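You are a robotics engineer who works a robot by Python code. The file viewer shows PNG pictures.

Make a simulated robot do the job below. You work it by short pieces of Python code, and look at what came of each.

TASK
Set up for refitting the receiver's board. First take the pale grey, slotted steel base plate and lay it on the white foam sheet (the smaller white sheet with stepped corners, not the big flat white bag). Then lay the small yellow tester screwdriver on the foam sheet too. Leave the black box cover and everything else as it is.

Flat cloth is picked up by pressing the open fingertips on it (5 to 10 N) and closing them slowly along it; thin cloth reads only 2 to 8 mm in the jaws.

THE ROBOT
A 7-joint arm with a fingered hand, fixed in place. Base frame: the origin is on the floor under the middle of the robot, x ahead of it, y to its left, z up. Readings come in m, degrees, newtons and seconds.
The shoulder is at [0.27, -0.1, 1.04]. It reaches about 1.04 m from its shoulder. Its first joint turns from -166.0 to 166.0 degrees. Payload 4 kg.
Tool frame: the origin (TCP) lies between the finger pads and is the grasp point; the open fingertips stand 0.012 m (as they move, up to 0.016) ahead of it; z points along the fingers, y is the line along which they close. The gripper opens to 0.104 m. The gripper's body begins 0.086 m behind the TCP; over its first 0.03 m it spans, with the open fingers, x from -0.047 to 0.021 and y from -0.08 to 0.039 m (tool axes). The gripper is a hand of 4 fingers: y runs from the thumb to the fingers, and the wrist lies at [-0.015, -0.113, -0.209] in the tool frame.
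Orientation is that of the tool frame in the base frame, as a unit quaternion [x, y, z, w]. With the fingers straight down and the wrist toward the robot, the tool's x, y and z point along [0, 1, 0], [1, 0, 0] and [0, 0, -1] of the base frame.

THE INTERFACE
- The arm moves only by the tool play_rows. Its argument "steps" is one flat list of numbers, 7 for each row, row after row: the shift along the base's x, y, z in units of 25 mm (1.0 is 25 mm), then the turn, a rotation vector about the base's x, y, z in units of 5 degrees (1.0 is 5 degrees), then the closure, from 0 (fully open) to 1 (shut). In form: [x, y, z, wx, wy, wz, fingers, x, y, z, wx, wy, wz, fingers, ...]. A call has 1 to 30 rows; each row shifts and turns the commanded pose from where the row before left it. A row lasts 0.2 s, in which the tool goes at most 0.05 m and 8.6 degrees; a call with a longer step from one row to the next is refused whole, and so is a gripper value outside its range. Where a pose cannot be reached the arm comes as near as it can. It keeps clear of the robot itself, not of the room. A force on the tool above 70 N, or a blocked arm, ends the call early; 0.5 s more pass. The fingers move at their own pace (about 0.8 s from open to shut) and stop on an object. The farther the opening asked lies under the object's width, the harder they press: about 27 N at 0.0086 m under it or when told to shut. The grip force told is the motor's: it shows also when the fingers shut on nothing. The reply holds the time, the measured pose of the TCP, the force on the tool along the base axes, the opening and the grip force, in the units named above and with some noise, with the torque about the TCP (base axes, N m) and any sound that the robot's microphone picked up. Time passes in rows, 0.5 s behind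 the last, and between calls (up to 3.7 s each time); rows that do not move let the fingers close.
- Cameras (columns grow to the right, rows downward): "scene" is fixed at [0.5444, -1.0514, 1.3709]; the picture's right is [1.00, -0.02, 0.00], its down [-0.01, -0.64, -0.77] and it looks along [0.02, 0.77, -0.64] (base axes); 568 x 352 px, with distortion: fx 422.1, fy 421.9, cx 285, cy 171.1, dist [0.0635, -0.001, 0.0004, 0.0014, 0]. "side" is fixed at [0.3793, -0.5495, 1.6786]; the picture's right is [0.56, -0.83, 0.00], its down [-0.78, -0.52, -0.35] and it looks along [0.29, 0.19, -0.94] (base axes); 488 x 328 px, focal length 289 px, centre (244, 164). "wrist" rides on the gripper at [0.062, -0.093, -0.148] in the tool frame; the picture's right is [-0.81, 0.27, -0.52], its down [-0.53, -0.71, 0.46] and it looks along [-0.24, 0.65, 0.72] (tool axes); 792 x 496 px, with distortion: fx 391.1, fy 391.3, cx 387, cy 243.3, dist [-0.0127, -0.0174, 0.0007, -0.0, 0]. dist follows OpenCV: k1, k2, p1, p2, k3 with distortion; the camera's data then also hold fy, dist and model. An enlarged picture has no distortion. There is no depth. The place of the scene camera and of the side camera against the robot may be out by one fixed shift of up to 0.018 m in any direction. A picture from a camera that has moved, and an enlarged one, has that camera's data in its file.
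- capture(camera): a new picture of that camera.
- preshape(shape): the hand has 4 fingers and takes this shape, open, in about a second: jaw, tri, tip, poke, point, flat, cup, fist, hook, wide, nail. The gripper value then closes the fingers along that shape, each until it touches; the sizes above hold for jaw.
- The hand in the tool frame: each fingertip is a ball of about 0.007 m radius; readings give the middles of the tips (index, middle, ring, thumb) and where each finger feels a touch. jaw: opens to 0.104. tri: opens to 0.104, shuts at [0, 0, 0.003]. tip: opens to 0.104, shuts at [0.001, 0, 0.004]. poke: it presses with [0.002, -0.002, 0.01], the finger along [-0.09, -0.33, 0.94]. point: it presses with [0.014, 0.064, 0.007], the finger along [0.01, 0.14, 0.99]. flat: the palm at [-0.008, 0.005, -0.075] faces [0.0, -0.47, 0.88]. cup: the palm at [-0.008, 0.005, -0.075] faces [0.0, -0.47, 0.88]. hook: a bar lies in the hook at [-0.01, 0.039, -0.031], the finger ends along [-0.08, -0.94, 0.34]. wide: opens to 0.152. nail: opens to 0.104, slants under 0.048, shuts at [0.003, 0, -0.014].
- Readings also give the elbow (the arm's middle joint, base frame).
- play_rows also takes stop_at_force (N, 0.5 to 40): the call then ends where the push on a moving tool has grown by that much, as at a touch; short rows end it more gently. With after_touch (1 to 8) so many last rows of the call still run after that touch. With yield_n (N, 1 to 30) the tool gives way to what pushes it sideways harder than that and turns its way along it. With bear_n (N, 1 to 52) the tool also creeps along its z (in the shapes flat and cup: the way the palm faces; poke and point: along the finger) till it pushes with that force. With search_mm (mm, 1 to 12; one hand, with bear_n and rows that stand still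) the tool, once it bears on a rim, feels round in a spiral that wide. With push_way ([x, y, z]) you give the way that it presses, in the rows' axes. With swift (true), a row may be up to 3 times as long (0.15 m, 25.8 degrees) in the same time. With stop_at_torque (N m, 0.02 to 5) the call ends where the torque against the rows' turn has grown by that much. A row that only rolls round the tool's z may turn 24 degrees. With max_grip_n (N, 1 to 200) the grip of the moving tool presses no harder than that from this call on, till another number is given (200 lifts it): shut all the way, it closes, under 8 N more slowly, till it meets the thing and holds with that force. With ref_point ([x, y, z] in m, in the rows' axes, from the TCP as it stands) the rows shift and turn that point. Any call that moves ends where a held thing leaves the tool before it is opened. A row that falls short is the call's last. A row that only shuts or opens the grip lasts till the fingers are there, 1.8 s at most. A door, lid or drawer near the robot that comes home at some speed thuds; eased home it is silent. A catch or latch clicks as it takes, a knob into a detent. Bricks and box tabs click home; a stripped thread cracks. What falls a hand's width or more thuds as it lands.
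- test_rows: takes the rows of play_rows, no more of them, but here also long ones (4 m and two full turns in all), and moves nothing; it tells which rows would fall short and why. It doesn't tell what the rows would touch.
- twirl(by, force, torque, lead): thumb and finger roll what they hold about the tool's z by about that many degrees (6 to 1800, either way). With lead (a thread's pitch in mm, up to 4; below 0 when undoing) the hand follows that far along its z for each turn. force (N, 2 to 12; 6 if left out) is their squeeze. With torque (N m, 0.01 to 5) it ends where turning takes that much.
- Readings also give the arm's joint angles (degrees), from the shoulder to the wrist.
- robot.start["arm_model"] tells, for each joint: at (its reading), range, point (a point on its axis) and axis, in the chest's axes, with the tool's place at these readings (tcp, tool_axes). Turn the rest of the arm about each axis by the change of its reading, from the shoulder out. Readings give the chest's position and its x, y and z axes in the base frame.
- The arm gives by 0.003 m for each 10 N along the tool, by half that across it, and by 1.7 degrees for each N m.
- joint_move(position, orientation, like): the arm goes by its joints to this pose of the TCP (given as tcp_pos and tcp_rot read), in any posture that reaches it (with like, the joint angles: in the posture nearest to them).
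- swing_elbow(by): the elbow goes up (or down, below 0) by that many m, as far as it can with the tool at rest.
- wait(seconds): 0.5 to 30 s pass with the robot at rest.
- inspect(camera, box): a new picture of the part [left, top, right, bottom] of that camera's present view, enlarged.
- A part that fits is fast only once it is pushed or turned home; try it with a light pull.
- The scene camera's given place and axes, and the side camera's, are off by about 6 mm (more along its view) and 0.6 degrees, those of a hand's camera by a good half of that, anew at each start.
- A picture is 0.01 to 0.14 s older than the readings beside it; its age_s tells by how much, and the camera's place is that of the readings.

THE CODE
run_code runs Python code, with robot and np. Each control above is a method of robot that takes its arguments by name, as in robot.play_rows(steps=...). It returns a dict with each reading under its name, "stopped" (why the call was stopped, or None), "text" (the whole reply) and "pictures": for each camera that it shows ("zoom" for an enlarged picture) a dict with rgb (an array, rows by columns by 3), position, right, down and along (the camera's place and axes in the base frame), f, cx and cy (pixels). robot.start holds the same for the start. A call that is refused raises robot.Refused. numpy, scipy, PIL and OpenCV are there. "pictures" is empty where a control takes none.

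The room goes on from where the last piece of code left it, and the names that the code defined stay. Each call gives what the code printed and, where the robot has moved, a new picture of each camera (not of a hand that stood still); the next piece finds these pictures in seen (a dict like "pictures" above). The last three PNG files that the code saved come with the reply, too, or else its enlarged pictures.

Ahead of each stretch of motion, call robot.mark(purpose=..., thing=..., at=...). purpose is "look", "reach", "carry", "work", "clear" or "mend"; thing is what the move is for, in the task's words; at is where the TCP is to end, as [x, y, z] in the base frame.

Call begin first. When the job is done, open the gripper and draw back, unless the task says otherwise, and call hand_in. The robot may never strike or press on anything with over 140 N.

Request:
begin()

```text
The code runs in /workdir/runs/start0.
clock: 0.0
tcp_pos: [0.7295, -0.107, 0.9666]
tcp_rot: [0.707, 0.707, -0.001, -0.001]
force: [-0.1, 0.3, -0.1]
torque: [-0.01, 0.0, 0.02]
gripper_width: 0.1038
gripper_force: 0.0
shape: jaw
fingertips: [[0.0057, 0.0586, 0.0031], [-0.011, 0.0587, 0.0037], [-0.0279, 0.0588, -0.0005], [-0.0002, -0.0593, 0.0018]]
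joint angles: [19.1, 7.0, 16.6, 136.8, -0.4, -0.5, -3.0]
elbow: [0.3611, -0.1205, 1.4564]
chest position: [0.2721, -0.0012, 1.0382]
chest axes: [[1.0, 0.0, -0.0016], [0.0, 1.0, 0.0009], [0.0016, -0.0009, 1.0]]
at 0 s; pictures: scene, wrist, side
```

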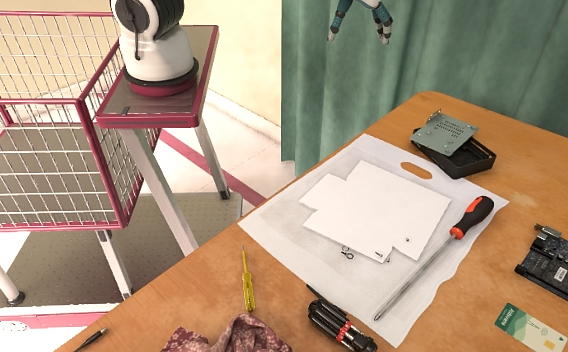

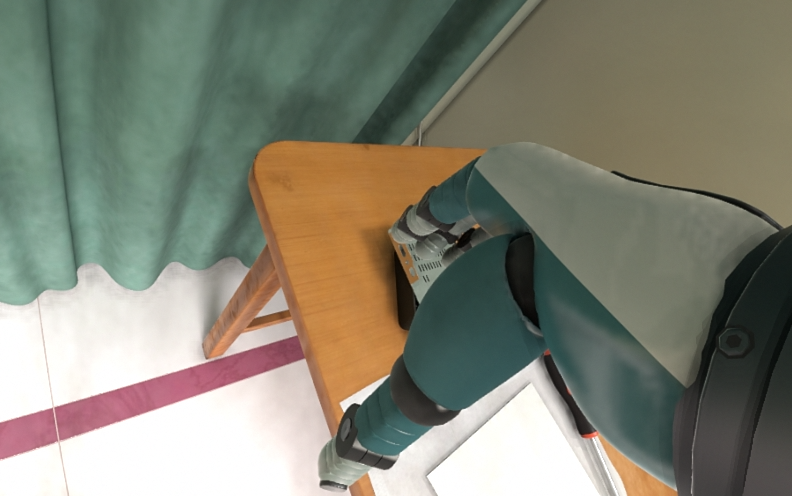

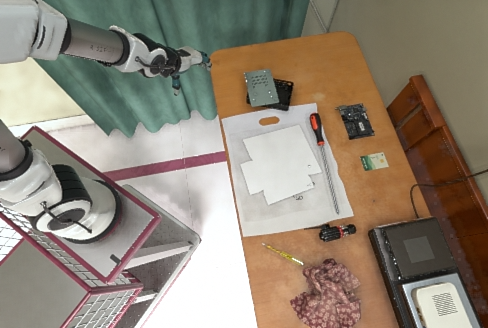

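```python
import cv2, json
from PIL import Image
st=robot.start
print(st.keys())
for k,p in st['pictures'].items():
    print(k,{a:(b if a!='rgb' else b.shape) for a,b in p.items()})
print(st['arm_model'])
r=robot.inspect(camera='scene',box=[400,95,510,185]); z1=r['pictures']['zoom']; print({a:b for a,b in z1.items() if a!='rgb'},z1['rgb'].shape)
r=robot.inspect(camera='side',box=[230,58,310,120]); z2=r['pictures']['zoom']; print({a:b for a,b in z2.items() if a!='rgb'},z2['rgb'].shape)
r=robot.inspect(camera='wrist',box=[360,190,500,340]); z3=r['pictures']['zoom']
```

```text
dict_keys(['stopped', 'text', 'clock', 'tcp_pos', 'tcp_rot', 'force', 'torque', 'gripper_width', 'gripper_force', 'shape', 'fingertips', 'joint angles', 'elbow', 'chest position', 'chest axes', 'pictures', 'arm_model'])
scene {'position': array([ 0.5444, -1.0514,  1.3709]), 'right': array([ 0.9997, -0.0229,  0.    ]), 'down': array([-0.0146, -0.639 , -0.769 ]), 'along': array([ 0.0176,  0.7688, -0.6392]), 'f': 422.1, 'cx': 285.0, 'cy': 171.1, 'fy': 421.9, 'dist': array([ 0.0635, -0.001 ,  0.0004,  0.0014,  0.    ]), 'model': 'radial', 'age_s': 0.083, 'rgb': (352, 568, 3)}
wrist {'position': array([ 0.6371, -0.0454,  1.1149]), 'right': array([ 0.2765, -0.8106,  0.5163]), 'down': array([-0.7143, -0.5327, -0.4539]), 'along': array([ 0.6429, -0.2434, -0.7263]), 'f': 391.1, 'cx': 387.0, 'cy': 243.3, 'fy': 391.3, 'dist': array([-0.0127, -0.0174,  0.0007, -0.    ,  0.    ]), 'model': 'radial', 'age_s': 0.025, 'rgb': (496, 792, 3)}
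side {'position': array([ 0.3793, -0.5495,  1.6786]), 'right': array([ 0.5591, -0.8291,  0.    ]), 'down': array([-0.7778, -0.5244, -0.3464]), 'along': array([ 0.2872,  0.1937, -0.9381]), 'f': 288.8, 'cx': 244.0, 'cy': 164.0, 'age_s': 0.101, 'rgb': (328, 488, 3)}
{'at': [19.13, 7.03, 16.58, 136.75, -0.36, -0.48, -2.97], 'range': [[-164.0, 164.0], [-84.0, 118.0], [-147.0, 147.0], [2.0, 147.0], [-164.0, 164.0], [-115.0, 115.0], [-172.0, 172.0]], 'point': [[-0.0014, -0.0992, -0.1428], [-0.0016, -0.0991, 0.0012], [0.0129, -0.1041, 0.1275], [0.0864, -0.1174, 0.4175], [0.1903, -0.1198, 0.3448], [0.3429, -0.1199, 0.1397], [0.3852, -0.12, 0.0838]], 'axis': [[0.0016, -0.0009, -1.0], [0.3278, 0.9448, -0.0003], [0.114, -0.0392, 0.9927], [0.0466, 0.9983, 0.0341], [0.5969, -0.0004, -0.8023], [0.0415, 0.9987, 0.0303], [0.6035, -0.0008, -0.7973]], 'slides': [False, False, False, False, False, False, False], 'tcp': [0.4569, -0.1051, -0.0693], 'tool_axes': [[0.0001, 1.0, -0.001], [1.0, -0.0001, 0.0022], [0.0022, -0.001, -1.0]]}
{'position': array([ 0.5444, -1.0514,  1.3709]), 'right': array([ 0.9997, -0.0229,  0.    ]), 'down': array([-0.0146, -0.639 , -0.769 ]), 'along': array([ 0.0176,  0.7688, -0.6392]), 'f': 1655.7, 'cx': -372.7, 'cy': 296.6, 'age_s': 0.083} (351, 568, 3)
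{'position': array([ 0.3793, -0.5495,  1.6786]), 'right': array([ 0.5591, -0.8291,  0.    ]), 'down': array([-0.7778, -0.5244, -0.3464]), 'along': array([ 0.2872,  0.1937, -0.9381]), 'f': 1527.8, 'cx': 106.5, 'cy': 560.8, 'age_s': 0.101} (328, 488, 3)
at 0 s; pictures: 002_zoom.png, 003_zoom.png, 004_zoom.png
```

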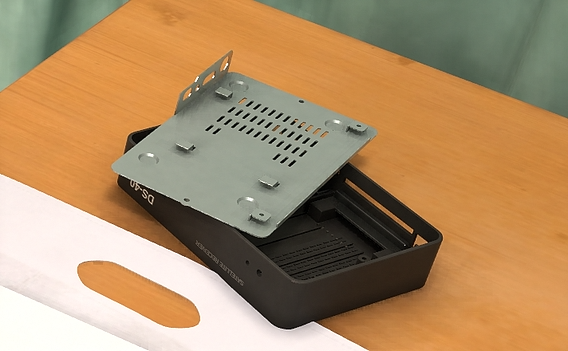

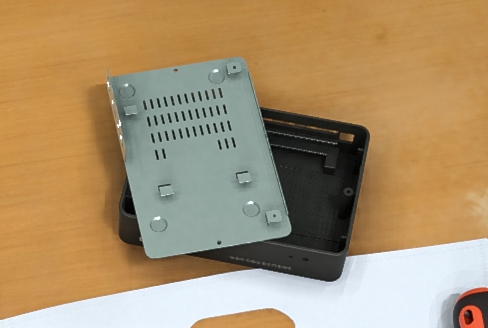

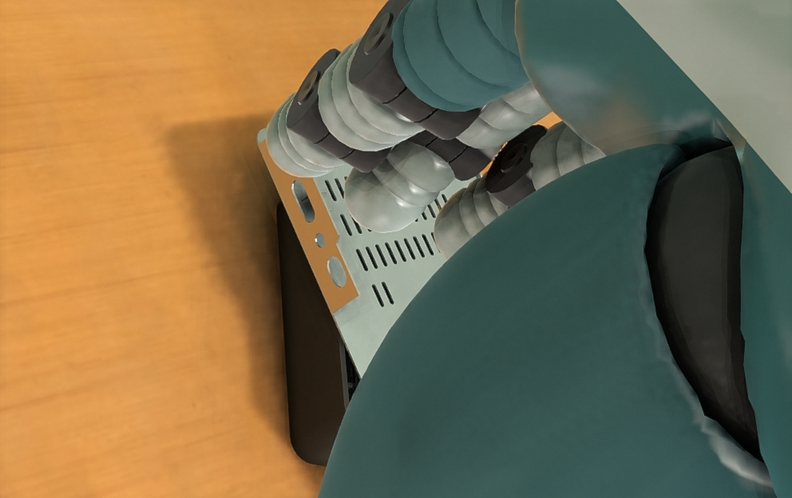

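```python
Z={'sc_pl':z1,'sd_pl':z2,'wr_pl':z3}
def insp(name,cam,box,scale=2):
    r=robot.inspect(camera=cam,box=box); z=r['pictures']['zoom']; Z[name]=z
    im=Image.fromarray(z['rgb']); im=im.resize((im.width*scale,im.height*scale),Image.LANCZOS); im.save(name+'.png')
    return z
insp('sc_pl2','scene',[405,103,499,161])
insp('sd_pl2','side',[230,62,311,116])
insp('sc_te','scene',[190,238,310,318])
```

```text
at 0 s; pictures: sc_pl2.png, sd_pl2.png, sc_te.png
```

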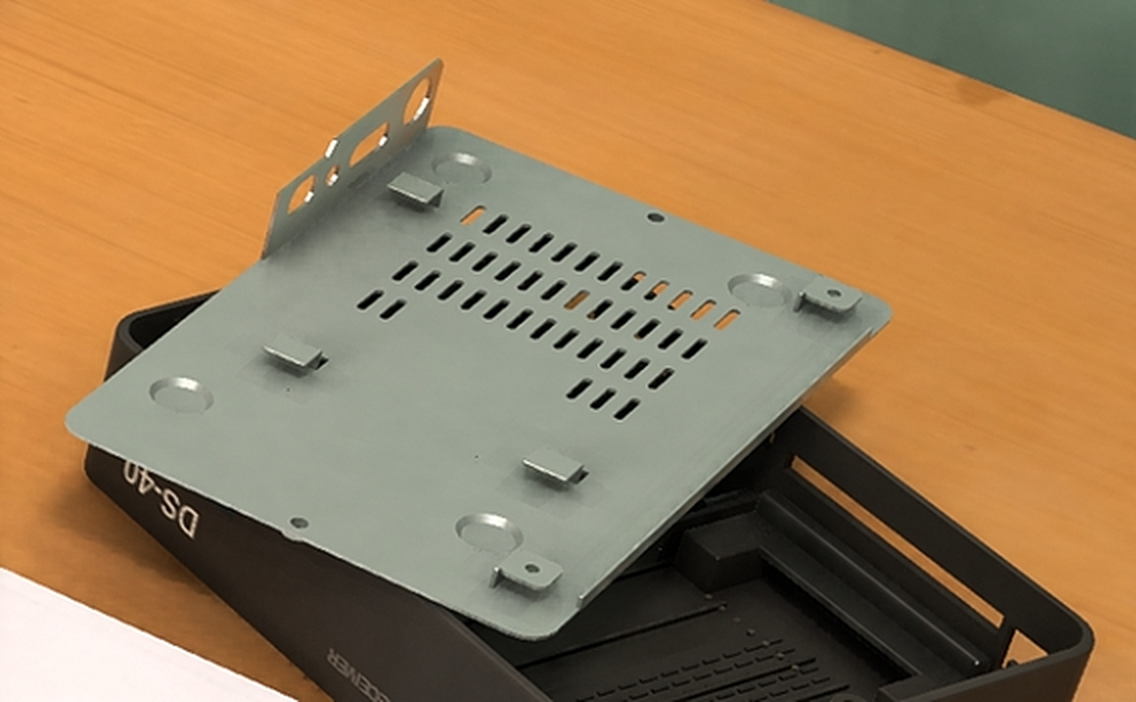

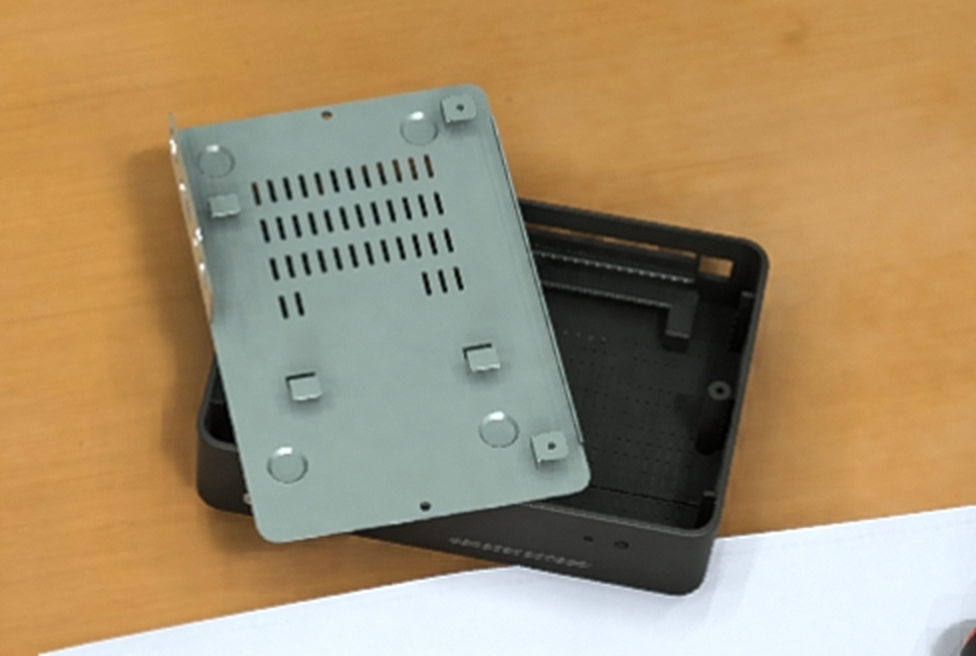

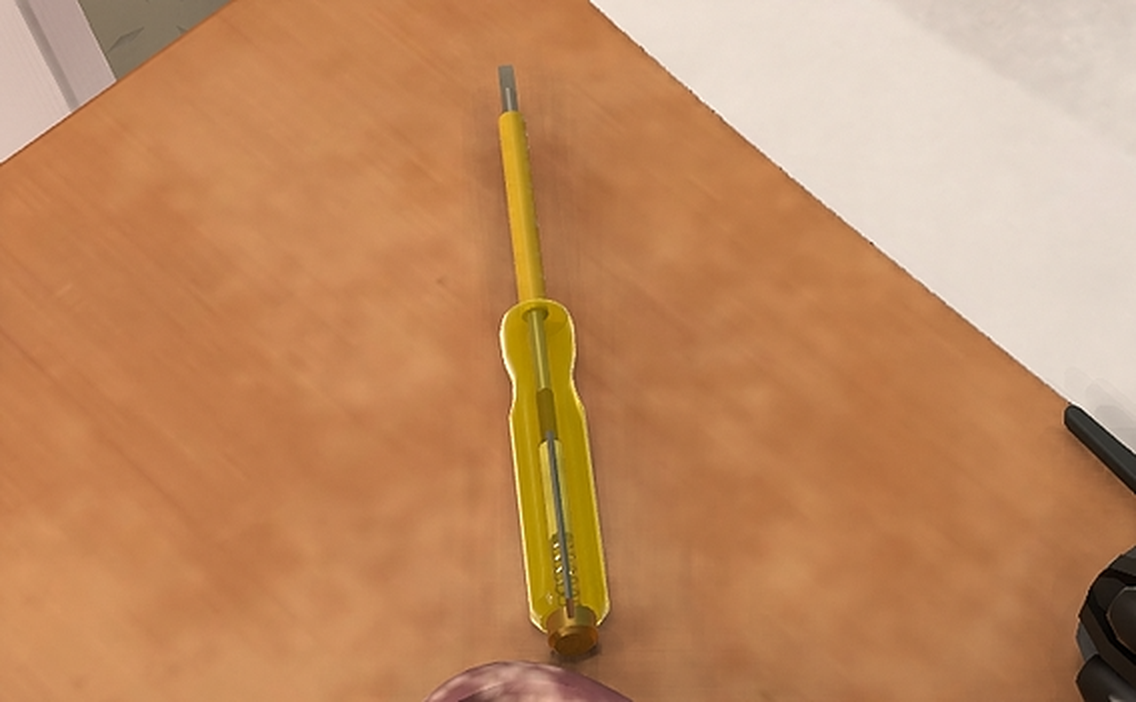

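```python
insp('sd_te','side',[245,226,326,280])
insp('sc_fo','scene',[280,145,480,275])
insp('sd_fo','side',[205,108,355,214])
```

```text
at 0 s; pictures: sd_te.png, sc_fo.png, sd_fo.png
```

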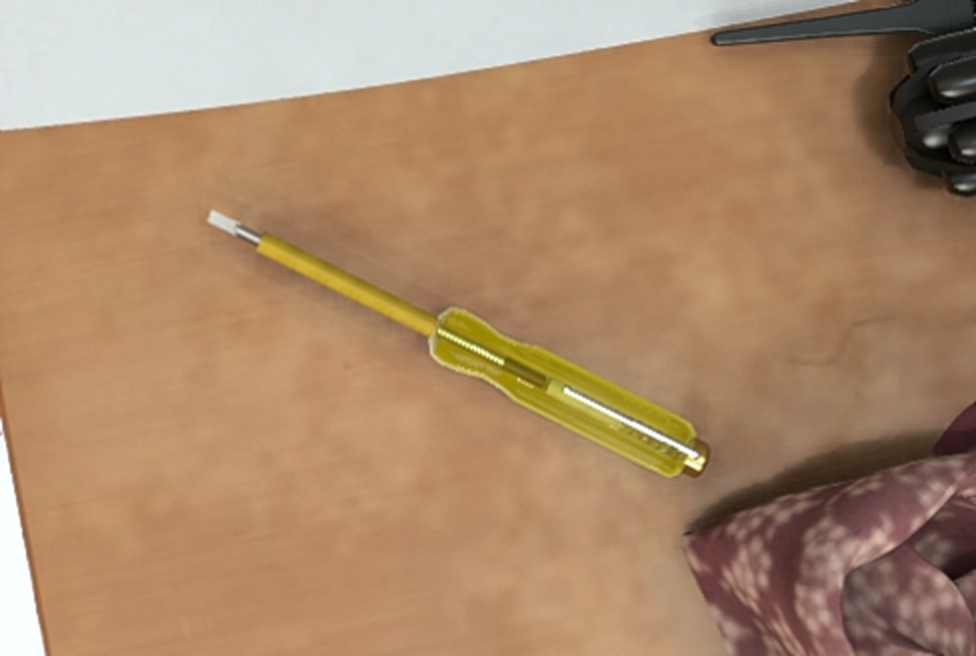

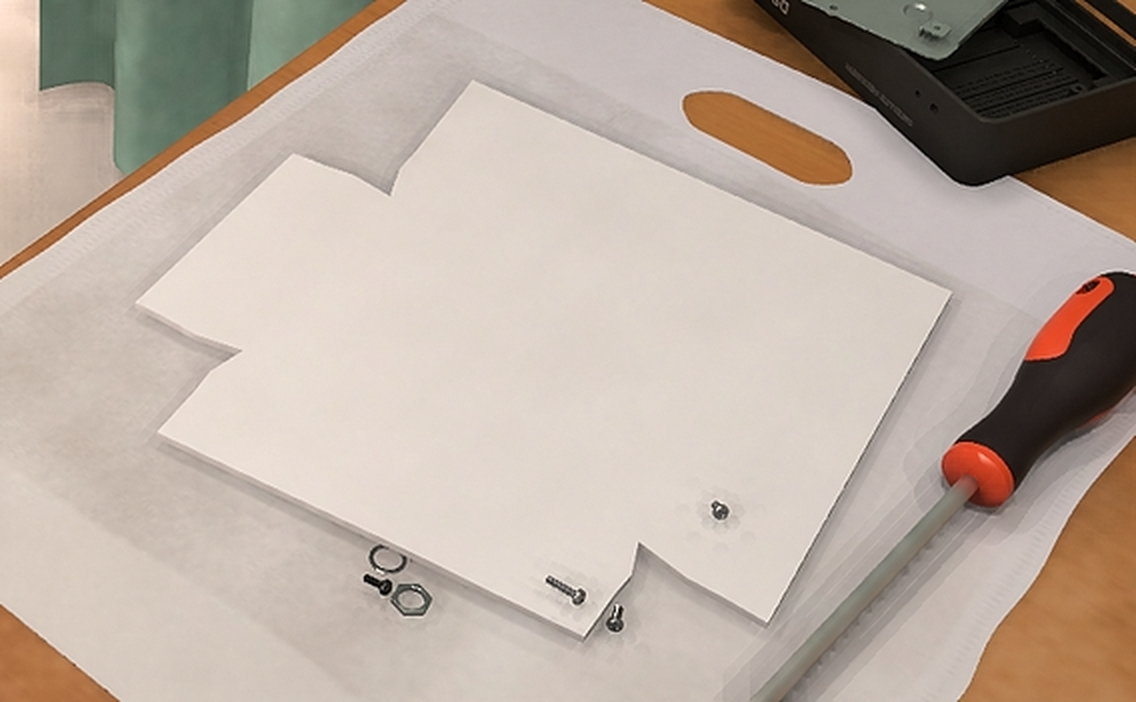

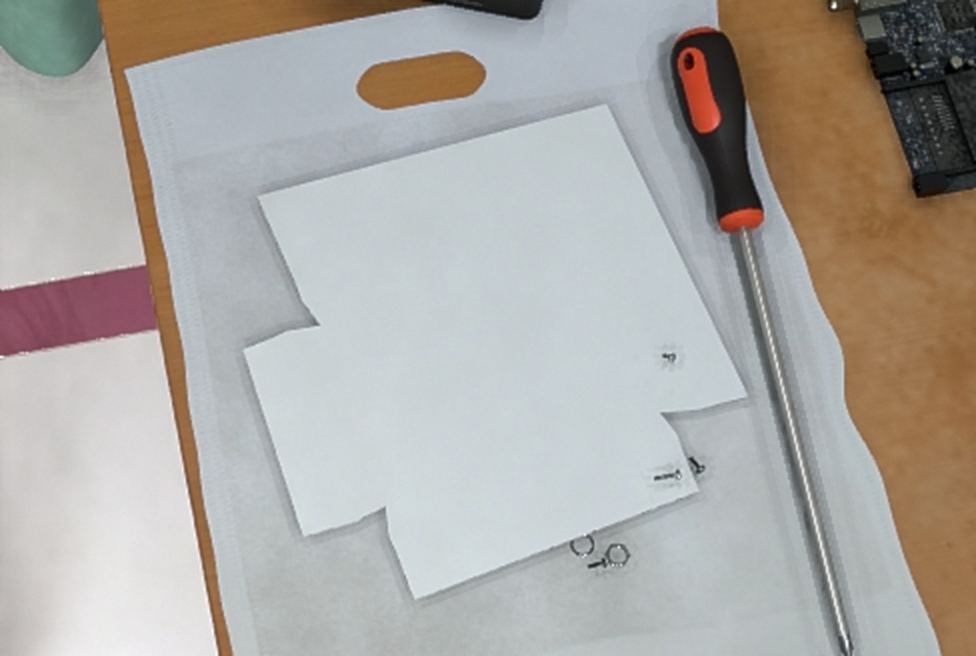

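```python
np.set_printoptions(precision=4,suppress=True)
def ray(p,u,v,s=1):
    u=(u+0.5)/s-0.5; v=(v+0.5)/s-0.5
    fy=p.get('fy',p['f'])
    x=(u-p['cx'])/p['f']; y=(v-p['cy'])/fy
    if p.get('dist') is not None:
        K=np.array([[p['f'],0,p['cx']],[0,fy,p['cy']],[0,0,1]])
        x,y=cv2.undistortPoints(np.array([[[u,v]]],float),K,np.array(p['dist']))[0,0]
    d=x*np.array(p['right'])+y*np.array(p['down'])+np.array(p['along'])
    return np.array(p['position']),d/np.linalg.norm(d)
def tri(rays):
    A=np.zeros((3,3));b=np.zeros(3)
    for o,d in rays:
        M=np.eye(3)-np.outer(d,d);A+=M;b+=M@o
    X=np.linalg.solve(A,b)
    return X,[np.linalg.norm(np.cross(X-o,d)) for o,d in rays]
def onz(r,z):
    o,d=r; return o+d*(z-o[2])/d[2]
def proj(p,X,s=1):
    d=np.array(X)-p['position']; x=d@p['right']/(d@p['along']); y=d@p['down']/(d@p['along'])
    if p.get('dist') is not None:
        k1,k2,p1,p2,k3=p['dist']; r2=x*x+y*y; k=1+k1*r2+k2*r2*r2+k3*r2**3
        x,y=x*k+2*p1*x*y+p2*(r2+2*x*x), y*k+p1*(r2+2*y*y)+2*p2*x*y
    return (np.array([x*p['f']+p['cx'],y*p.get('fy',p['f'])+p['cy']])+0.5)*s-0.5
M={
'hole_far':('sc_pl2',655,217,'sd_pl2',326,115),
'hole_near':('sc_pl2',299,523,'sd_pl2',425,506),
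'tabhole_far':('sc_pl2',834,293,'sd_pl2',460,107),
'tabhole_near':('sc_pl2',532,569,'sd_pl2',551,446),
'dimple_FL':('sc_pl2',461,169,'sd_pl2',215,161),
'dimple_FR':('sc_pl2',758,290,'sd_pl2',419,128),
'dimple_NL':('sc_pl2',182,395,'sd_pl2',287,464),
'dimple_NR':('sc_pl2',489,532,'sd_pl2',498,429),
'slot_first':('sc_pl2',474,215,'sd_pl2',256,193),
'slot_last':('sc_pl2',728,320,'sd_pl2',430,166),
'flange_top_far':('sc_pl2',441,59,'sd_pl2',171,113),
'flange_bot_near':('sc_pl2',263,259,'sd_pl2',213,322),
'lip_near':('sc_pl2',582,599,'sd_pl2',581,441),
'te_tip':('sc_te',505,66,'sd_te',210,216),
'te_sleeve':('sc_te',511,113,'sd_te',261,242),
'te_end':('sc_te',573,640,'sd_te',704,460),
'f1':('sc_fo',473,80,'sd_fo',258,197),
'f2':('sc_fo',951,291,'sd_fo',606,104),
'f3':('sc_fo',767,622,'sd_fo',747,397),
'f4':('sc_fo',639,542,'sd_fo',661,413),
'f5':('sc_fo',584,636,'sd_fo',698,490),
'f6':('sc_fo',158,432,'sd_fo',416,599),
'f7':('sc_fo',242,350,'sd_fo',386,506),
'f8':('sc_fo',136,302,'sd_fo',304,535),
'f9':('sc_fo',292,154,'sd_fo',244,349),
'f10':('sc_fo',391,195,'sd_fo',319,325),
'screw1':('sc_fo',719,510,'sd_fo',669,357),
'screw2':('sc_fo',566,590,'sd_fo',668,476),
'nut':('sc_fo',411,599,'sd_fo',617,555),
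}
P={}
for k,(a,u,v,b,u2,v2) in M.items():
    X,e=tri([ray(Z[a],u,v,2),ray(Z[b],u2,v2,2)]); P[k]=X; print(k,X,np.round(e[0]*2000,1))
```

```text
hole_far [ 0.9702 -0.2104  0.8165] 8.0
hole_near [ 0.8727 -0.3077  0.8156] 7.5
tabhole_far [ 0.9922 -0.2437  0.8207] 8.0
tabhole_near [ 0.9075 -0.3283  0.82  ] 7.8
dimple_FL [ 0.9377 -0.1919  0.8164] 7.8
dimple_FR [ 0.9816 -0.2362  0.8165] 7.6
dimple_NL [ 0.8621 -0.2672  0.8157] 7.5
dimple_NR [ 0.9062 -0.3115  0.8158] 7.6
slot_first [ 0.9352 -0.2083  0.8162] 7.9
slot_last [ 0.9721 -0.2462  0.8165] 8.0
flange_top_far [ 0.9335 -0.179   0.8338] 8.0
flange_bot_near [ 0.8897 -0.223   0.8165] 7.1
lip_near [ 0.9152 -0.3339  0.8174] 7.8
te_tip [ 0.4767 -0.5518  0.7826] 7.4
te_sleeve [ 0.4786 -0.5656  0.7844] 7.9
te_end [ 0.4957 -0.6826  0.7823] 7.5
f1 [ 0.7281 -0.3114  0.7839] 7.8
f2 [ 0.8852 -0.4418  0.7839] 7.6
f3 [ 0.7774 -0.5913  0.7819] 8.3
f4 [ 0.7436 -0.5578  0.7826] 7.8
f5 [ 0.7182 -0.5946  0.7809] 7.7
f6 [ 0.5871 -0.5034  0.7814] 7.2
f7 [ 0.6197 -0.4645  0.7821] 7.4
f8 [ 0.5828 -0.4377  0.7815] 6.7
f9 [ 0.6494 -0.3549  0.7825] 6.1
f10 [ 0.6847 -0.3804  0.7817] 8.3
screw1 [ 0.7729 -0.5458  0.784 ] 7.9
screw2 [ 0.7153 -0.5778  0.7832] 7.8
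nut [ 0.6653 -0.5769  0.779 ] 7.9
at 0 s; pictures: none, as the robot has not moved
```

```python
insp('sc_h','scene',[315,0,409,58])
insp('sd_h','side',[140,44,221,98])
insp('wr_fo','wrist',[310,310,630,496],1)
from scipy.spatial.transform import Rotation as Rot
def tips_world(r):
    R=Rot.from_quat(r['tcp_rot']).as_matrix()
    return np.array(r['tcp_pos'])+np.array(r['fingertips'])@R.T
T=tips_world(st); print(T)
for n,s in (('sc_h',2),('sd_h',2),('wr_pl',1),('wr_fo',1)):
    print(n,[proj(Z[n],t,s).round(0) for t in T])
```

```text
[[ 0.7881 -0.1013  0.9633]
 [ 0.7882 -0.118   0.9627]
 [ 0.7883 -0.1349  0.9669]
 [ 0.6702 -0.1072  0.965 ]]
sc_h [array([788., 530.]), array([805., 569.]), array([826., 585.]), array([183., 540.])]
sd_h [array([685., 236.]), array([739., 267.]), array([791., 287.]), array([407., 574.])]
wr_pl [array([305., 122.]), array([380., 176.]), array([470., 216.]), array([ 91., 868.])]
wr_fo [array([ 226., -185.]), array([ 282., -146.]), array([ 348., -117.]), array([ 70., 361.])]
at 0 s; pictures: sc_h.png, sd_h.png, wr_fo.png
```

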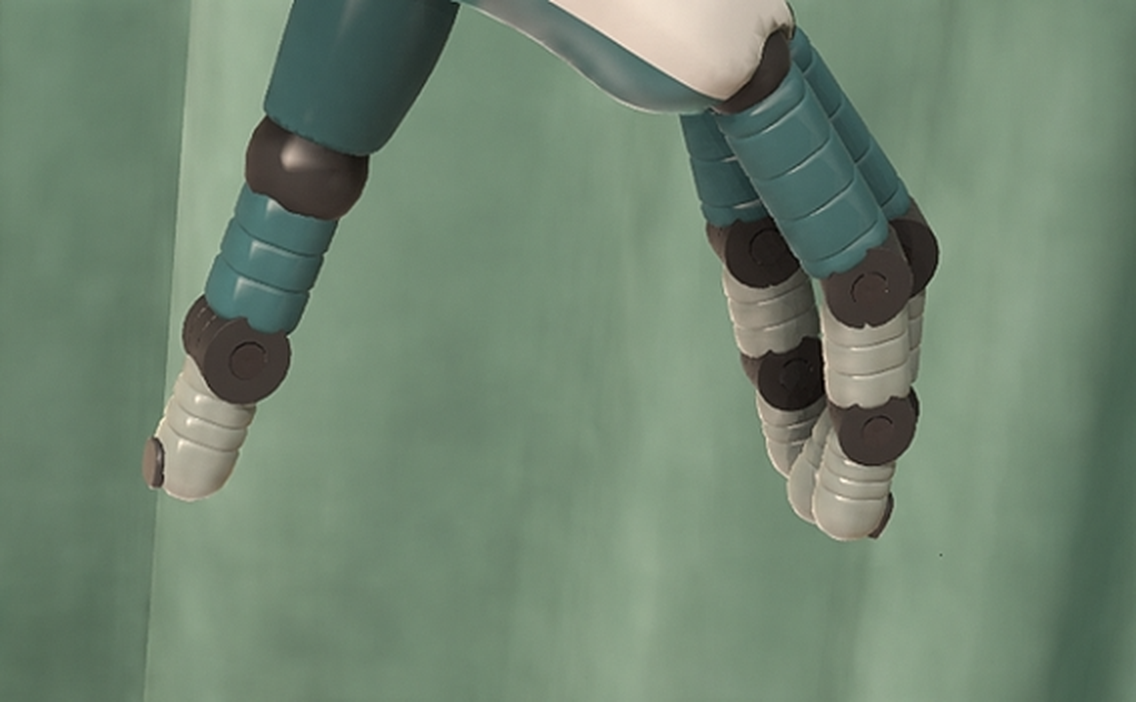

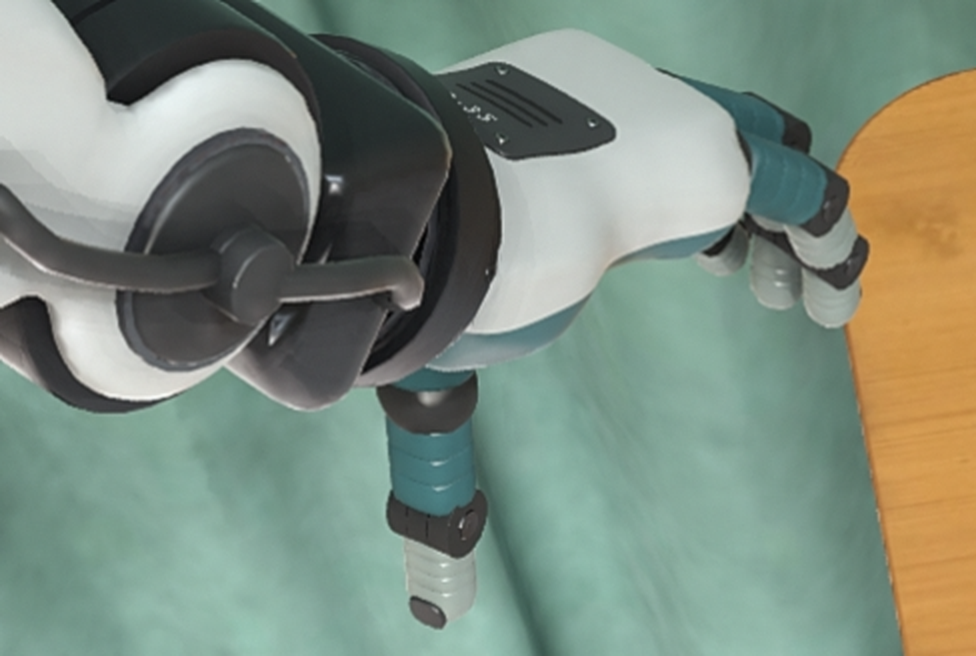

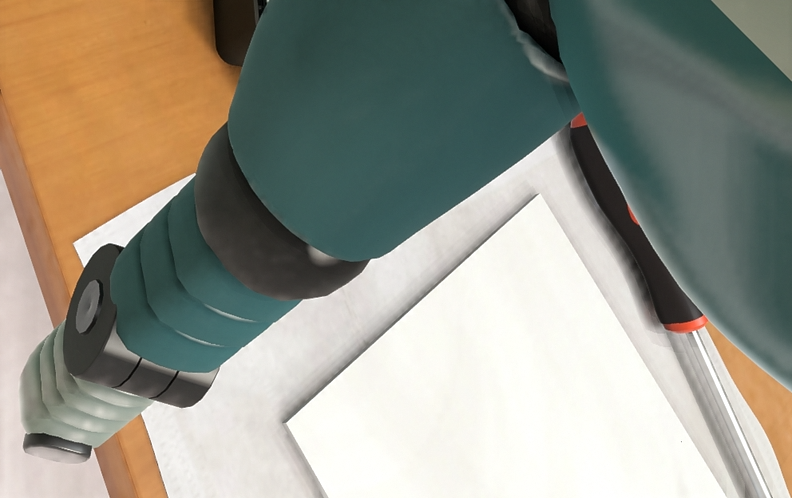

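```python
from scipy.optimize import least_squares
obs={}
for k,(a,u,v,b,u2,v2) in M.items(): obs[k]=[(a,u,v,2,2.0),(b,u2,v2,2,2.0)]
obs['f1'].append(('wr_fo',286,423,1,1.5)); obs['f2'].append(('wr_fo',540,193,1,1.5))
obs['slot_first'].append(('wr_pl',333,190,1,1.5))
obs['flange_bot_near'].append(('wr_pl',333,315,1,2.5))
obs['s41']=[('sc_pl2',371,300,2,2),('sd_pl2',283,306,2,2),('wr_pl',378,295,1,1.5)]
obs['s42']=[('sc_pl2',394,309,2,2),('sd_pl2',299,302,2,2),('wr_pl',390,292,1,1.5)]
obs['s31']=[('sc_pl2',405,270,2,2),('sd_pl2',274,268,2,2),('wr_pl',363,258,1,1.5)]
obs['flange_top_near']=[('sc_pl2',276,193,2,3),('wr_pl',358,293,1,2.5)]
known=[(T[3],'sc_h',197,464,2,6),(T[2],'sc_h',850,504,2,6),(T[1],'sc_h',823,488,2,8),
(T[3],'sd_h',441,595,2,6),(T[2],'sd_h',831,300,2,6),(T[1],'sd_h',775,283,2,6),(T[0],'sd_h',722,252,2,8),
(T[0],'wr_pl',305,137,1,8),(T[1],'wr_pl',385,192,1,6),(T[3],'wr_fo',66,390,1,15)]
Rt0=Rot.from_quat(st['tcp_rot']).as_matrix()
ZR={}  # tool rotation for wrist pictures
def corr(name,c):
    p=dict(Z[name]); i={'sc':0,'sd':6,'wr':12}[name[:2]]
    dp=c[i:i+3].copy(); dr=c[i+3:i+6].copy()
    if i<12: dp=dp+c[18:21]
    else:
        Rt=ZR.get(name,Rt0); dp=Rt@dp; dr=Rt@dr
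    R=Rot.from_rotvec(dr).as_matrix()
    p['position']=p['position']+dp
    for a in('right','down','along'): p[a]=R@p[a]
    return p
planes=[['f%d'%i for i in range(1,11)],['hole_far','hole_near','slot_first','slot_last','s41','s42','s31']]
def solve(verbose=True):
    names=list(obs)
    X0=np.array([tri([ray(Z[a],u,v,s) for a,u,v,s,w in obs[k]])[0] for k in names])
    sig=np.array([.004]*3+[np.radians(.4)]*3+[.004]*3+[np.radians(.4)]*3+[.002]*3+[np.radians(.22)]*3+[.008]*3)
    def res(x):
        c=x[:21]*sig; X=x[21:].reshape(-1,3); out=list(x[:21]); C={}
        def cam(a):
            if a not in C: C[a]=corr(a,c)
            return C[a]
        for k,Xk in zip(names,X):
            for a,u,v,s,w in obs[k]: out+=list((proj(cam(a),Xk,s)-[u,v])/w)
        for Xk,a,u,v,s,w in known: out+=list((proj(cam(a),Xk,s)-[u,v])/w)
        for pl in planes:
            z=np.array([X[names.index(k),2] for k in pl]); out+=list((z-z.mean())/0.0006)
        return np.array(out)
    s=least_squares(res,np.r_[np.zeros(21),X0.ravel()],loss='soft_l1',x_scale=np.r_[np.ones(21),np.ones(X0.size)*.003])
    c=s.x[:21]*sig; X=dict(zip(names,s.x[21:].reshape(-1,3)))
    cov=np.linalg.inv(s.jac.T@s.jac); sd=np.sqrt(np.diag(cov))[21:].reshape(-1,3)
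    if verbose:
        print('cost',s.cost,'n',len(s.fun)); print(s.x[:21].round(2))
        for k,e in zip(names,sd): print(k,X[k],(e*1000).round(1))
        for Xk,a,u,v,ss,w in known: print(a,(proj(corr(a,c),Xk,ss)-[u,v]).round(1))
    return c,X
cc,P=solve()
```

```text
cost 8.766953838768005 n 204
[-0.39 -0.34 -1.12 -0.54  0.32 -0.25  0.35  0.72  0.43  0.82 -0.07  0.34
  0.44  1.37  0.2  -0.53 -0.27 -0.47 -0.06  0.61 -0.98]
hole_far [ 0.9837 -0.1865  0.7867] [1.8 1.4 1.6]
hole_near [ 0.8829 -0.2872  0.7868] [1.3 1.4 1.6]
tabhole_far [ 1.0063 -0.2207  0.791 ] [2.  1.6 1.8]
tabhole_near [ 0.9186 -0.3083  0.7913] [1.5 1.6 1.7]
dimple_FL [ 0.9503 -0.1675  0.7865] [1.7 1.5 1.8]
dimple_FR [ 0.9954 -0.2129  0.7867] [1.9 1.6 1.8]
dimple_NL [ 0.8721 -0.2456  0.7868] [1.3 1.4 1.7]
dimple_NR [ 0.9173 -0.291   0.7868] [1.5 1.6 1.7]
slot_first [ 0.9476 -0.1847  0.7867] [1.5 1.2 1.5]
slot_last [ 0.9857 -0.2233  0.7867] [1.8 1.4 1.6]
flange_top_far [ 0.946  -0.1543  0.8045] [1.6 1.4 1.7]
flange_bot_near [ 0.9006 -0.1996  0.7868] [1.4 1.3 1.6]
lip_near [ 0.9266 -0.3141  0.7886] [1.6 1.7 1.7]
te_tip [ 0.4765 -0.5396  0.7572] [2.2 3.  2.3]
te_sleeve [ 0.4785 -0.5537  0.7591] [2.3 3.  2.3]
te_end [ 0.4958 -0.6731  0.7574] [2.5 3.6 2.5]
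f1 [ 0.7343 -0.2911  0.7543] [1.1 1.4 1.8]
f2 [ 0.8957 -0.4245  0.7542] [1.7 2.1 1.9]
f3 [ 0.7844 -0.5787  0.7542] [1.9 2.9 1.9]
f4 [ 0.7498 -0.5442  0.7543] [1.8 2.7 1.9]
f5 [ 0.7234 -0.5825  0.7541] [1.8 2.9 1.9]
f6 [ 0.5893 -0.4893  0.7543] [1.8 2.6 1.9]
f7 [ 0.6228 -0.4491  0.7543] [1.6 2.4 1.9]
f8 [ 0.5849 -0.4221  0.7543] [1.7 2.3 1.9]
f9 [ 0.6532 -0.3369  0.7543] [1.4 2.  1.9]
f10 [ 0.6895 -0.3632  0.7542] [1.3 2.  1.9]
screw1 [ 0.7799 -0.532   0.7559] [1.8 2.8 2.5]
screw2 [ 0.7206 -0.565   0.7557] [1.8 3.  2.5]
nut [ 0.6694 -0.5643  0.7518] [1.9 3.  2.6]
s41 [ 0.918  -0.2139  0.7865] [1.4 1.2 1.5]
s42 [ 0.9215 -0.2176  0.7868] [1.4 1.2 1.5]
s31 [ 0.9279 -0.204   0.7867] [1.4 1.2 1.5]
flange_top_near [ 0.9004 -0.1985  0.8017] [1.4 1.3 1.5]
sc_h [-0.9 -1.8]
sc_h [-1.7  0.5]
sc_h [3.  1.2]
sd_h [ 2.9 -4.3]
sd_h [-1.   1.9]
sd_h [ 2.2 -0.8]
sd_h [ 1.2 -1.7]
wr_pl [-0.2  1.3]
wr_pl [-4.4  0.1]
wr_fo [ 1.3 -5.3]
at 0 s; pictures: none, as the robot has not moved
```

```python
def projN(p,X):
    d=X-p['position']; w=d@p['along']; x=d@p['right']/w; y=d@p['down']/w
    if p.get('dist') is not None:
        k1,k2,p1,p2,k3=p['dist']; r2=x*x+y*y; k=1+k1*r2+k2*r2*r2+k3*r2**3
        x,y=x*k+2*p1*x*y+p2*(r2+2*x*x), y*k+p1*(r2+2*y*y)+2*p2*x*y
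    return (x*p['f']+p['cx']).astype(np.float32),(y*p.get('fy',p['f'])+p['cy']).astype(np.float32)
def ortho(p,O,eu,ev,vr,ur,ppm=4,grid=10):
    vs=np.arange(vr[0],vr[1],1/ppm); us=np.arange(ur[1],ur[0],-1/ppm)
    V,U=np.meshgrid(vs,us)
    X=O+(V[...,None]*ev+U[...,None]*eu)/1000
    mx,my=projN(p,X); im=cv2.remap(np.ascontiguousarray(p['rgb']),mx,my,cv2.INTER_CUBIC)
    im=(255*(im/255.)**0.7).astype(np.uint8)
    ov=im.copy()
    for v in range(int(np.ceil(vr[0]/grid))*grid,vr[1],grid):
        x=int((v-vr[0])*ppm); cv2.line(ov,(x,0),(x,im.shape[0]),(255,0,0) if v==0 else (0,0,255),1)
    for u in range(int(np.ceil(ur[0]/grid))*grid,ur[1],grid):
        y=int((ur[1]-u)*ppm); cv2.line(ov,(0,y),(im.shape[1],y),(255,0,0) if u==0 else (0,0,255),1)
    im=cv2.addWeighted(ov,.3,im,.7,0)
    for v in range(int(np.ceil(vr[0]/grid/2))*grid*2,vr[1],2*grid): cv2.putText(im,str(v),(int((v-vr[0])*ppm)-8,12),0,.4,(0,0,0),1)
    for u in range(int(np.ceil(ur[0]/grid/2))*grid*2,ur[1],2*grid): cv2.putText(im,str(u),(2,int((ur[1]-u)*ppm)+4),0,.4,(0,0,0),1)
    return im
PC=(P['hole_far']+P['hole_near'])/2; eu=P['hole_far']-P['hole_near']; eu[2]=0; print(np.linalg.norm(eu)); eu/=np.linalg.norm(eu); ev=np.array([eu[1],-eu[0],0])
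print(PC,eu,ev)
for k in P:
    if P[k][2]>0.78: print(k,np.round([(P[k]-PC)@eu*1000,(P[k]-PC)@ev*1000,(P[k]-PC)[2]*1000],1))
Image.fromarray(ortho(corr('sd_pl2',cc),PC,eu,ev,(-90,130),(-110,100))).save('o1.png')
Image.fromarray(ortho(corr('sc_pl',cc),PC,eu,ev,(-90,130),(-110,100))).save('o2.png')
```

```text
0.14253170950762462
[ 0.9333 -0.2368  0.7867] [0.7077 0.7065 0.    ] [ 0.7065 -0.7077  0.    ]
hole_far [71.3 -0.  -0. ]
hole_near [-71.3  -0.    0. ]
tabhole_far [63.1 40.2  4.3]
tabhole_near [-60.9  40.2   4.6]
dimple_FL [ 61.  -37.   -0.2]
dimple_FR [60.8 26.9 -0. ]
dimple_NL [-49.6 -37.    0.1]
dimple_NR [-49.6  27.    0.1]
slot_first [ 47.  -26.8  -0. ]
slot_last [46.6 27.4  0. ]
flange_top_far [ 67.3 -49.4  17.8]
flange_bot_near [  3.2 -49.4   0.1]
lip_near [-59.3  49.9   1.9]
s41 [  5.3 -27.   -0.3]
s42 [  5.2 -21.9   0.1]
s31 [ 19.3 -27.1  -0. ]
flange_top_near [  3.8 -50.4  15. ]
at 0 s; pictures: o1.png, o2.png
```

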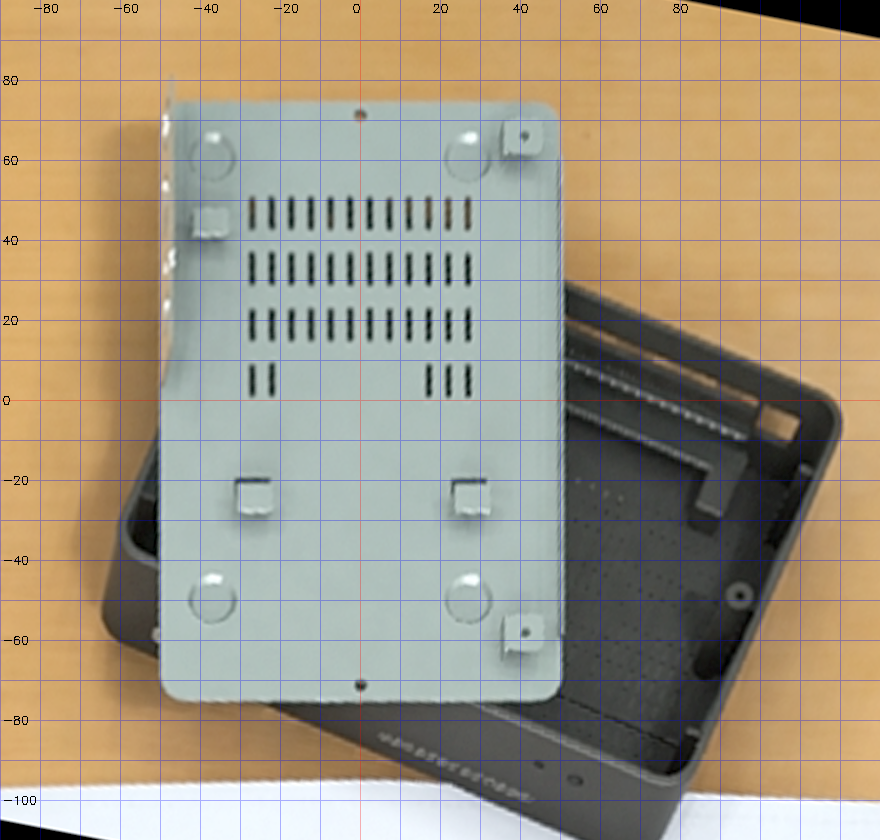

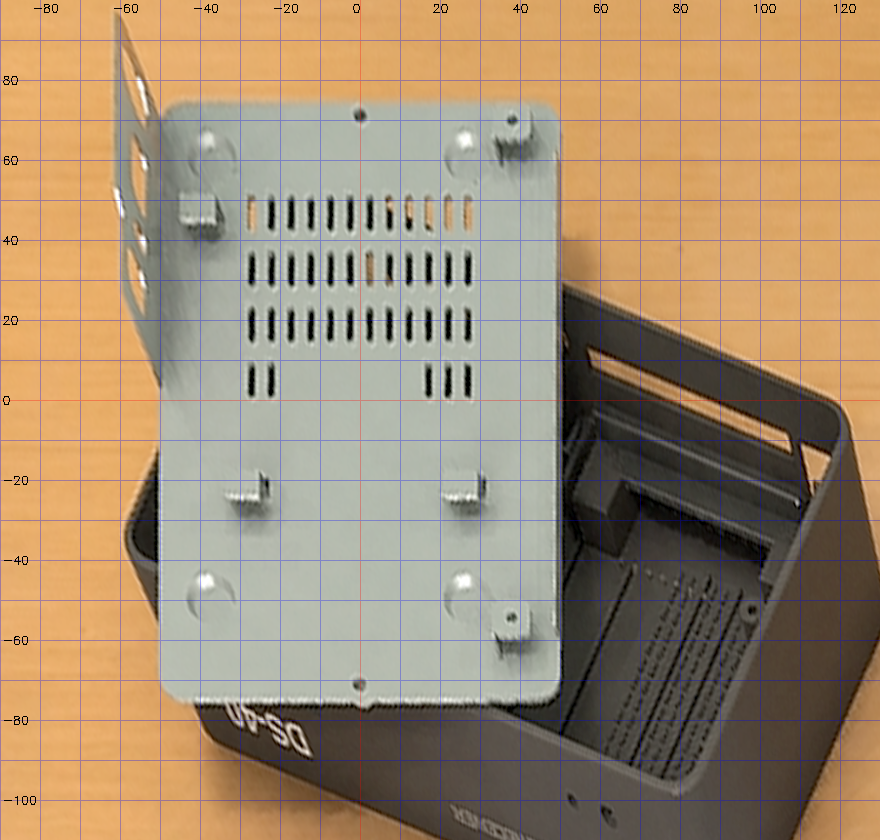

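```python
UP=np.array([0,0,1.])
def frame(yaw_deg,pitch=0,roll=0):
    # yaw: heading of tool y in the base; pitch>0 raises tool +x; roll>0 raises the thumb
    a=np.radians(yaw_deg); y=np.array([np.cos(a),np.sin(a),0]); z=-UP; x=np.cross(y,z)
    R=np.c_[x,y,z]
    R=Rot.from_rotvec(np.cross(x,UP)*np.radians(pitch)).as_matrix()@R
    R=Rot.from_rotvec(np.cross(-y,UP)*np.radians(roll)).as_matrix()@R
    return R
cmd={'p':np.array(st['tcp_pos']),'R':Rot.from_quat(st['tcp_rot']).as_matrix(),'c':0.0}
def rows_from(poses):
    p,R=cmd['p'],cmd['R']; out=[]
    for p2,R2,c in poses:
        out+=list((p2-p)/0.025)+list(np.degrees(Rot.from_matrix(R2@R.T).as_rotvec())/5)+[float(c)]
        p,R=p2,R2
    return [float(v) for v in out]
def ease(t): return t*t*(3-2*t)
def path(ctrl,R1,c1,n,rot_span=(0,1),c_span=(0,1)):
    # Bezier from the commanded pose through control points, eased along its length
    pts=np.array([cmd['p']]+[np.array(q,float) for q in ctrl])
    def bez(t):
        q=pts.copy()
        while len(q)>1: q=q[:-1]*(1-t)+q[1:]*t
        return q[0]
    ts=np.linspace(0,1,400); B=np.array([bez(t) for t in ts]); L=np.r_[0,np.cumsum(np.linalg.norm(np.diff(B,axis=0),axis=1))]
    rv=Rot.from_matrix(R1@cmd['R'].T).as_rotvec(); out=[]
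    for i in range(1,n+1):
        t=i/n; s=ease(t); p=bez(np.interp(s*L[-1],L,ts)) if L[-1]>1e-9 else pts[-1]
        if i==n: p=pts[-1]
        sr=ease(np.clip((t-rot_span[0])/(rot_span[1]-rot_span[0]),0,1)); sc=np.clip((t-c_span[0])/(c_span[1]-c_span[0]),0,1)
        out.append((p,Rot.from_rotvec(rv*sr).as_matrix()@cmd['R'],cmd['c']+(c1-cmd['c'])*sc))
    return out
def play(poses,**kw):
    global last
    r=robot.play_rows(steps=rows_from(poses),**kw); last=r
    if r['stopped']: cmd.update(p=np.array(r['tcp_pos']),R=Rot.from_quat(r['tcp_rot']).as_matrix(),c=poses[-1][2])
    else: cmd.update(p=poses[-1][0],R=poses[-1][1],c=poses[-1][2])
    print(r['text']); return r
def uvz(X): d=np.array(X)-PC; return np.round(np.array([d@eu,d@ev,d[2]])*1000,1)
yaw_pl=np.degrees(np.arctan2(ev[1],ev[0])); print(yaw_pl)
Rg=frame(yaw_pl-2.5,5,3)
tl=np.array([[0.0057,0.065,0.0025],[-0.011,0.065,0.003],[-0.028,0.065,-0.001],[0,-0.065,0.001]])
Pg=PC+eu*0.008-ev*0.0018+UP*0.0055
print(Pg,[uvz(Pg+Rg@t) for t in tl])
Ph=Pg+UP*0.042
poses=path([Ph+UP*0.08,Ph],Rg,0.235,12,rot_span=(0,0.9))
rw=np.array(rows_from(poses)).reshape(-1,7); print(rw.round(2))
print(robot.test_rows(steps=rows_from(poses+[(Pg,Rg,0.235)]))['text'])
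print('curtain hem',onz(ray(st['pictures']['wrist'],150,288),0.05),onz(ray(st['pictures']['wrist'],20,303),0.05))
```

```text
-45.04775966979245
[ 0.9377 -0.2299  0.7922] [array([11.1, 63.2,  0.1]), array([-5.5, 62.4, -1.8]), array([-22.8,  61.8,   0.7]), array([ 10.9, -66.7,   7.9])]
[[ 0.19 -0.11 -0.05  0.03  0.   -0.23  0.02]
 [ 0.53 -0.31 -0.14  0.08  0.01 -0.63  0.04]
 [ 0.8  -0.47 -0.22  0.12  0.01 -0.94  0.06]
 [ 1.   -0.59 -0.31  0.14  0.01 -1.16  0.08]
 [ 1.12 -0.66 -0.39  0.16  0.02 -1.28  0.1 ]
 [ 1.17 -0.69 -0.49  0.16  0.02 -1.32  0.12]
 [ 1.13 -0.67 -0.58  0.16  0.02 -1.26  0.14]
 [ 1.01 -0.6  -0.69  0.14  0.01 -1.12  0.16]
 [ 0.78 -0.46 -0.78  0.11  0.01 -0.88  0.18]
 [ 0.45 -0.26 -0.8   0.07  0.01 -0.56  0.2 ]
 [ 0.14 -0.08 -0.61  0.02  0.   -0.15  0.22]
 [ 0.01 -0.01 -0.23  0.    0.    0.    0.24]]
every row is in reach
fingertips at the last pose, as now bent (base frame): [[0.981, -0.267, 0.789], [0.969, -0.279, 0.786], [0.956, -0.291, 0.789], [0.897, -0.185, 0.795]]
curtain hem [1.0189 0.1399 0.05  ] [0.8544 0.3292 0.05  ]
at 0 s; pictures: scene, wrist, side
```

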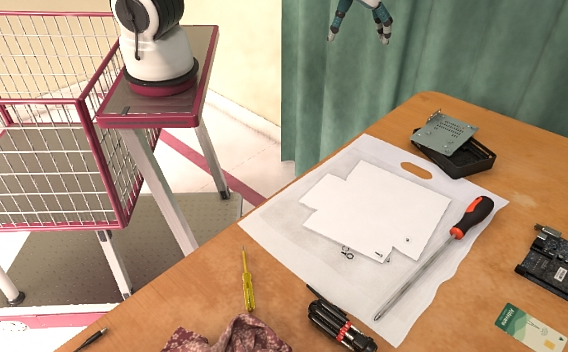

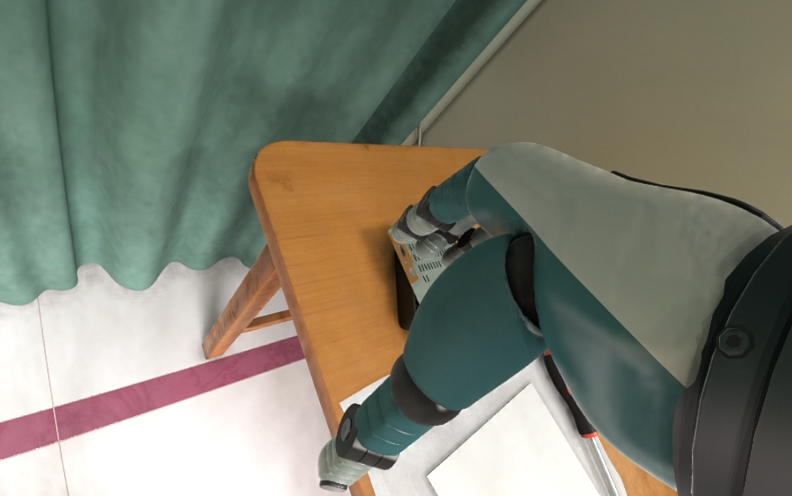

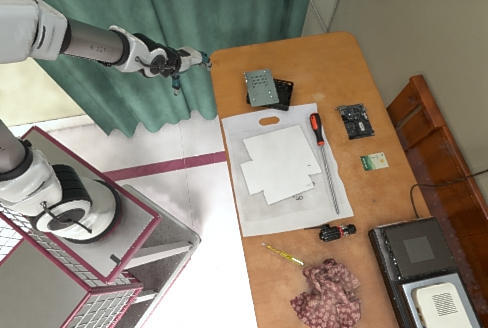

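```python
robot.mark(purpose='reach',thing='steel base plate',at=[float(v) for v in Pg])
r=robot.preshape(shape='wide'); print(r['text'])
r=play(poses); r_h=r
print([uvz(t) for t in tips_world(r)])
```

```text
clock: 0.9
tcp_pos: [0.7296, -0.1067, 0.9671]
tcp_rot: [0.707, 0.707, 0.0, -0.002]
force: [-0.1, 0.2, 0.2]
torque: [-0.02, -0.04, 0.02]
gripper_width: 0.148
gripper_force: 0.0
shape: wide
fingertips: [[0.0062, 0.0822, -0.0138], [-0.0102, 0.0793, -0.0112], [-0.0268, 0.0791, -0.013], [-0.0014, -0.0835, -0.0134]]
joint angles: [19.3, 7.0, 16.8, 136.7, -0.3, -0.3, -2.9]
elbow: [0.358, -0.1198, 1.4561]
chest position: [0.2721, -0.0012, 1.0382]
chest axes: [[1.0, 0.0, -0.0016], [0.0, 1.0, 0.0009], [0.0016, -0.0009, 1.0]]
clock: 4.6
tcp_pos: [0.9363, -0.229, 0.8361]
tcp_rot: [0.931, 0.361, 0.031, -0.04]
force: [0.2, -0.6, -0.2]
torque: [-0.02, 0.01, 0.0]
gripper_width: 0.1154
gripper_force: 0.0
shape: wide
fingertips: [[0.0059, 0.0649, -0.0011], [-0.0112, 0.0654, 0.0009], [-0.0265, 0.0652, -0.0037], [-0.0001, -0.065, -0.003]]
joint angles: [-16.5, 47.8, -34.1, 100.1, 23.8, 9.8, 25.1]
elbow: [0.5972, -0.0271, 1.3016]
joints allow a turn about the tool's z of: [150.0, -220.0]
chest position: [0.2725, -0.0011, 1.0381]
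chest axes: [[1.0, 0.0, -0.0019], [0.0, 1.0, 0.0008], [0.0019, -0.0008, 1.0]]
[array([10.7, 61.7, 47.6]), array([-6.2, 61.3, 44.1]), array([-21.8,  60.6,  47.4]), array([ 10. , -68.1,  55.8])]
at 5 s; pictures: scene, wrist, side
```

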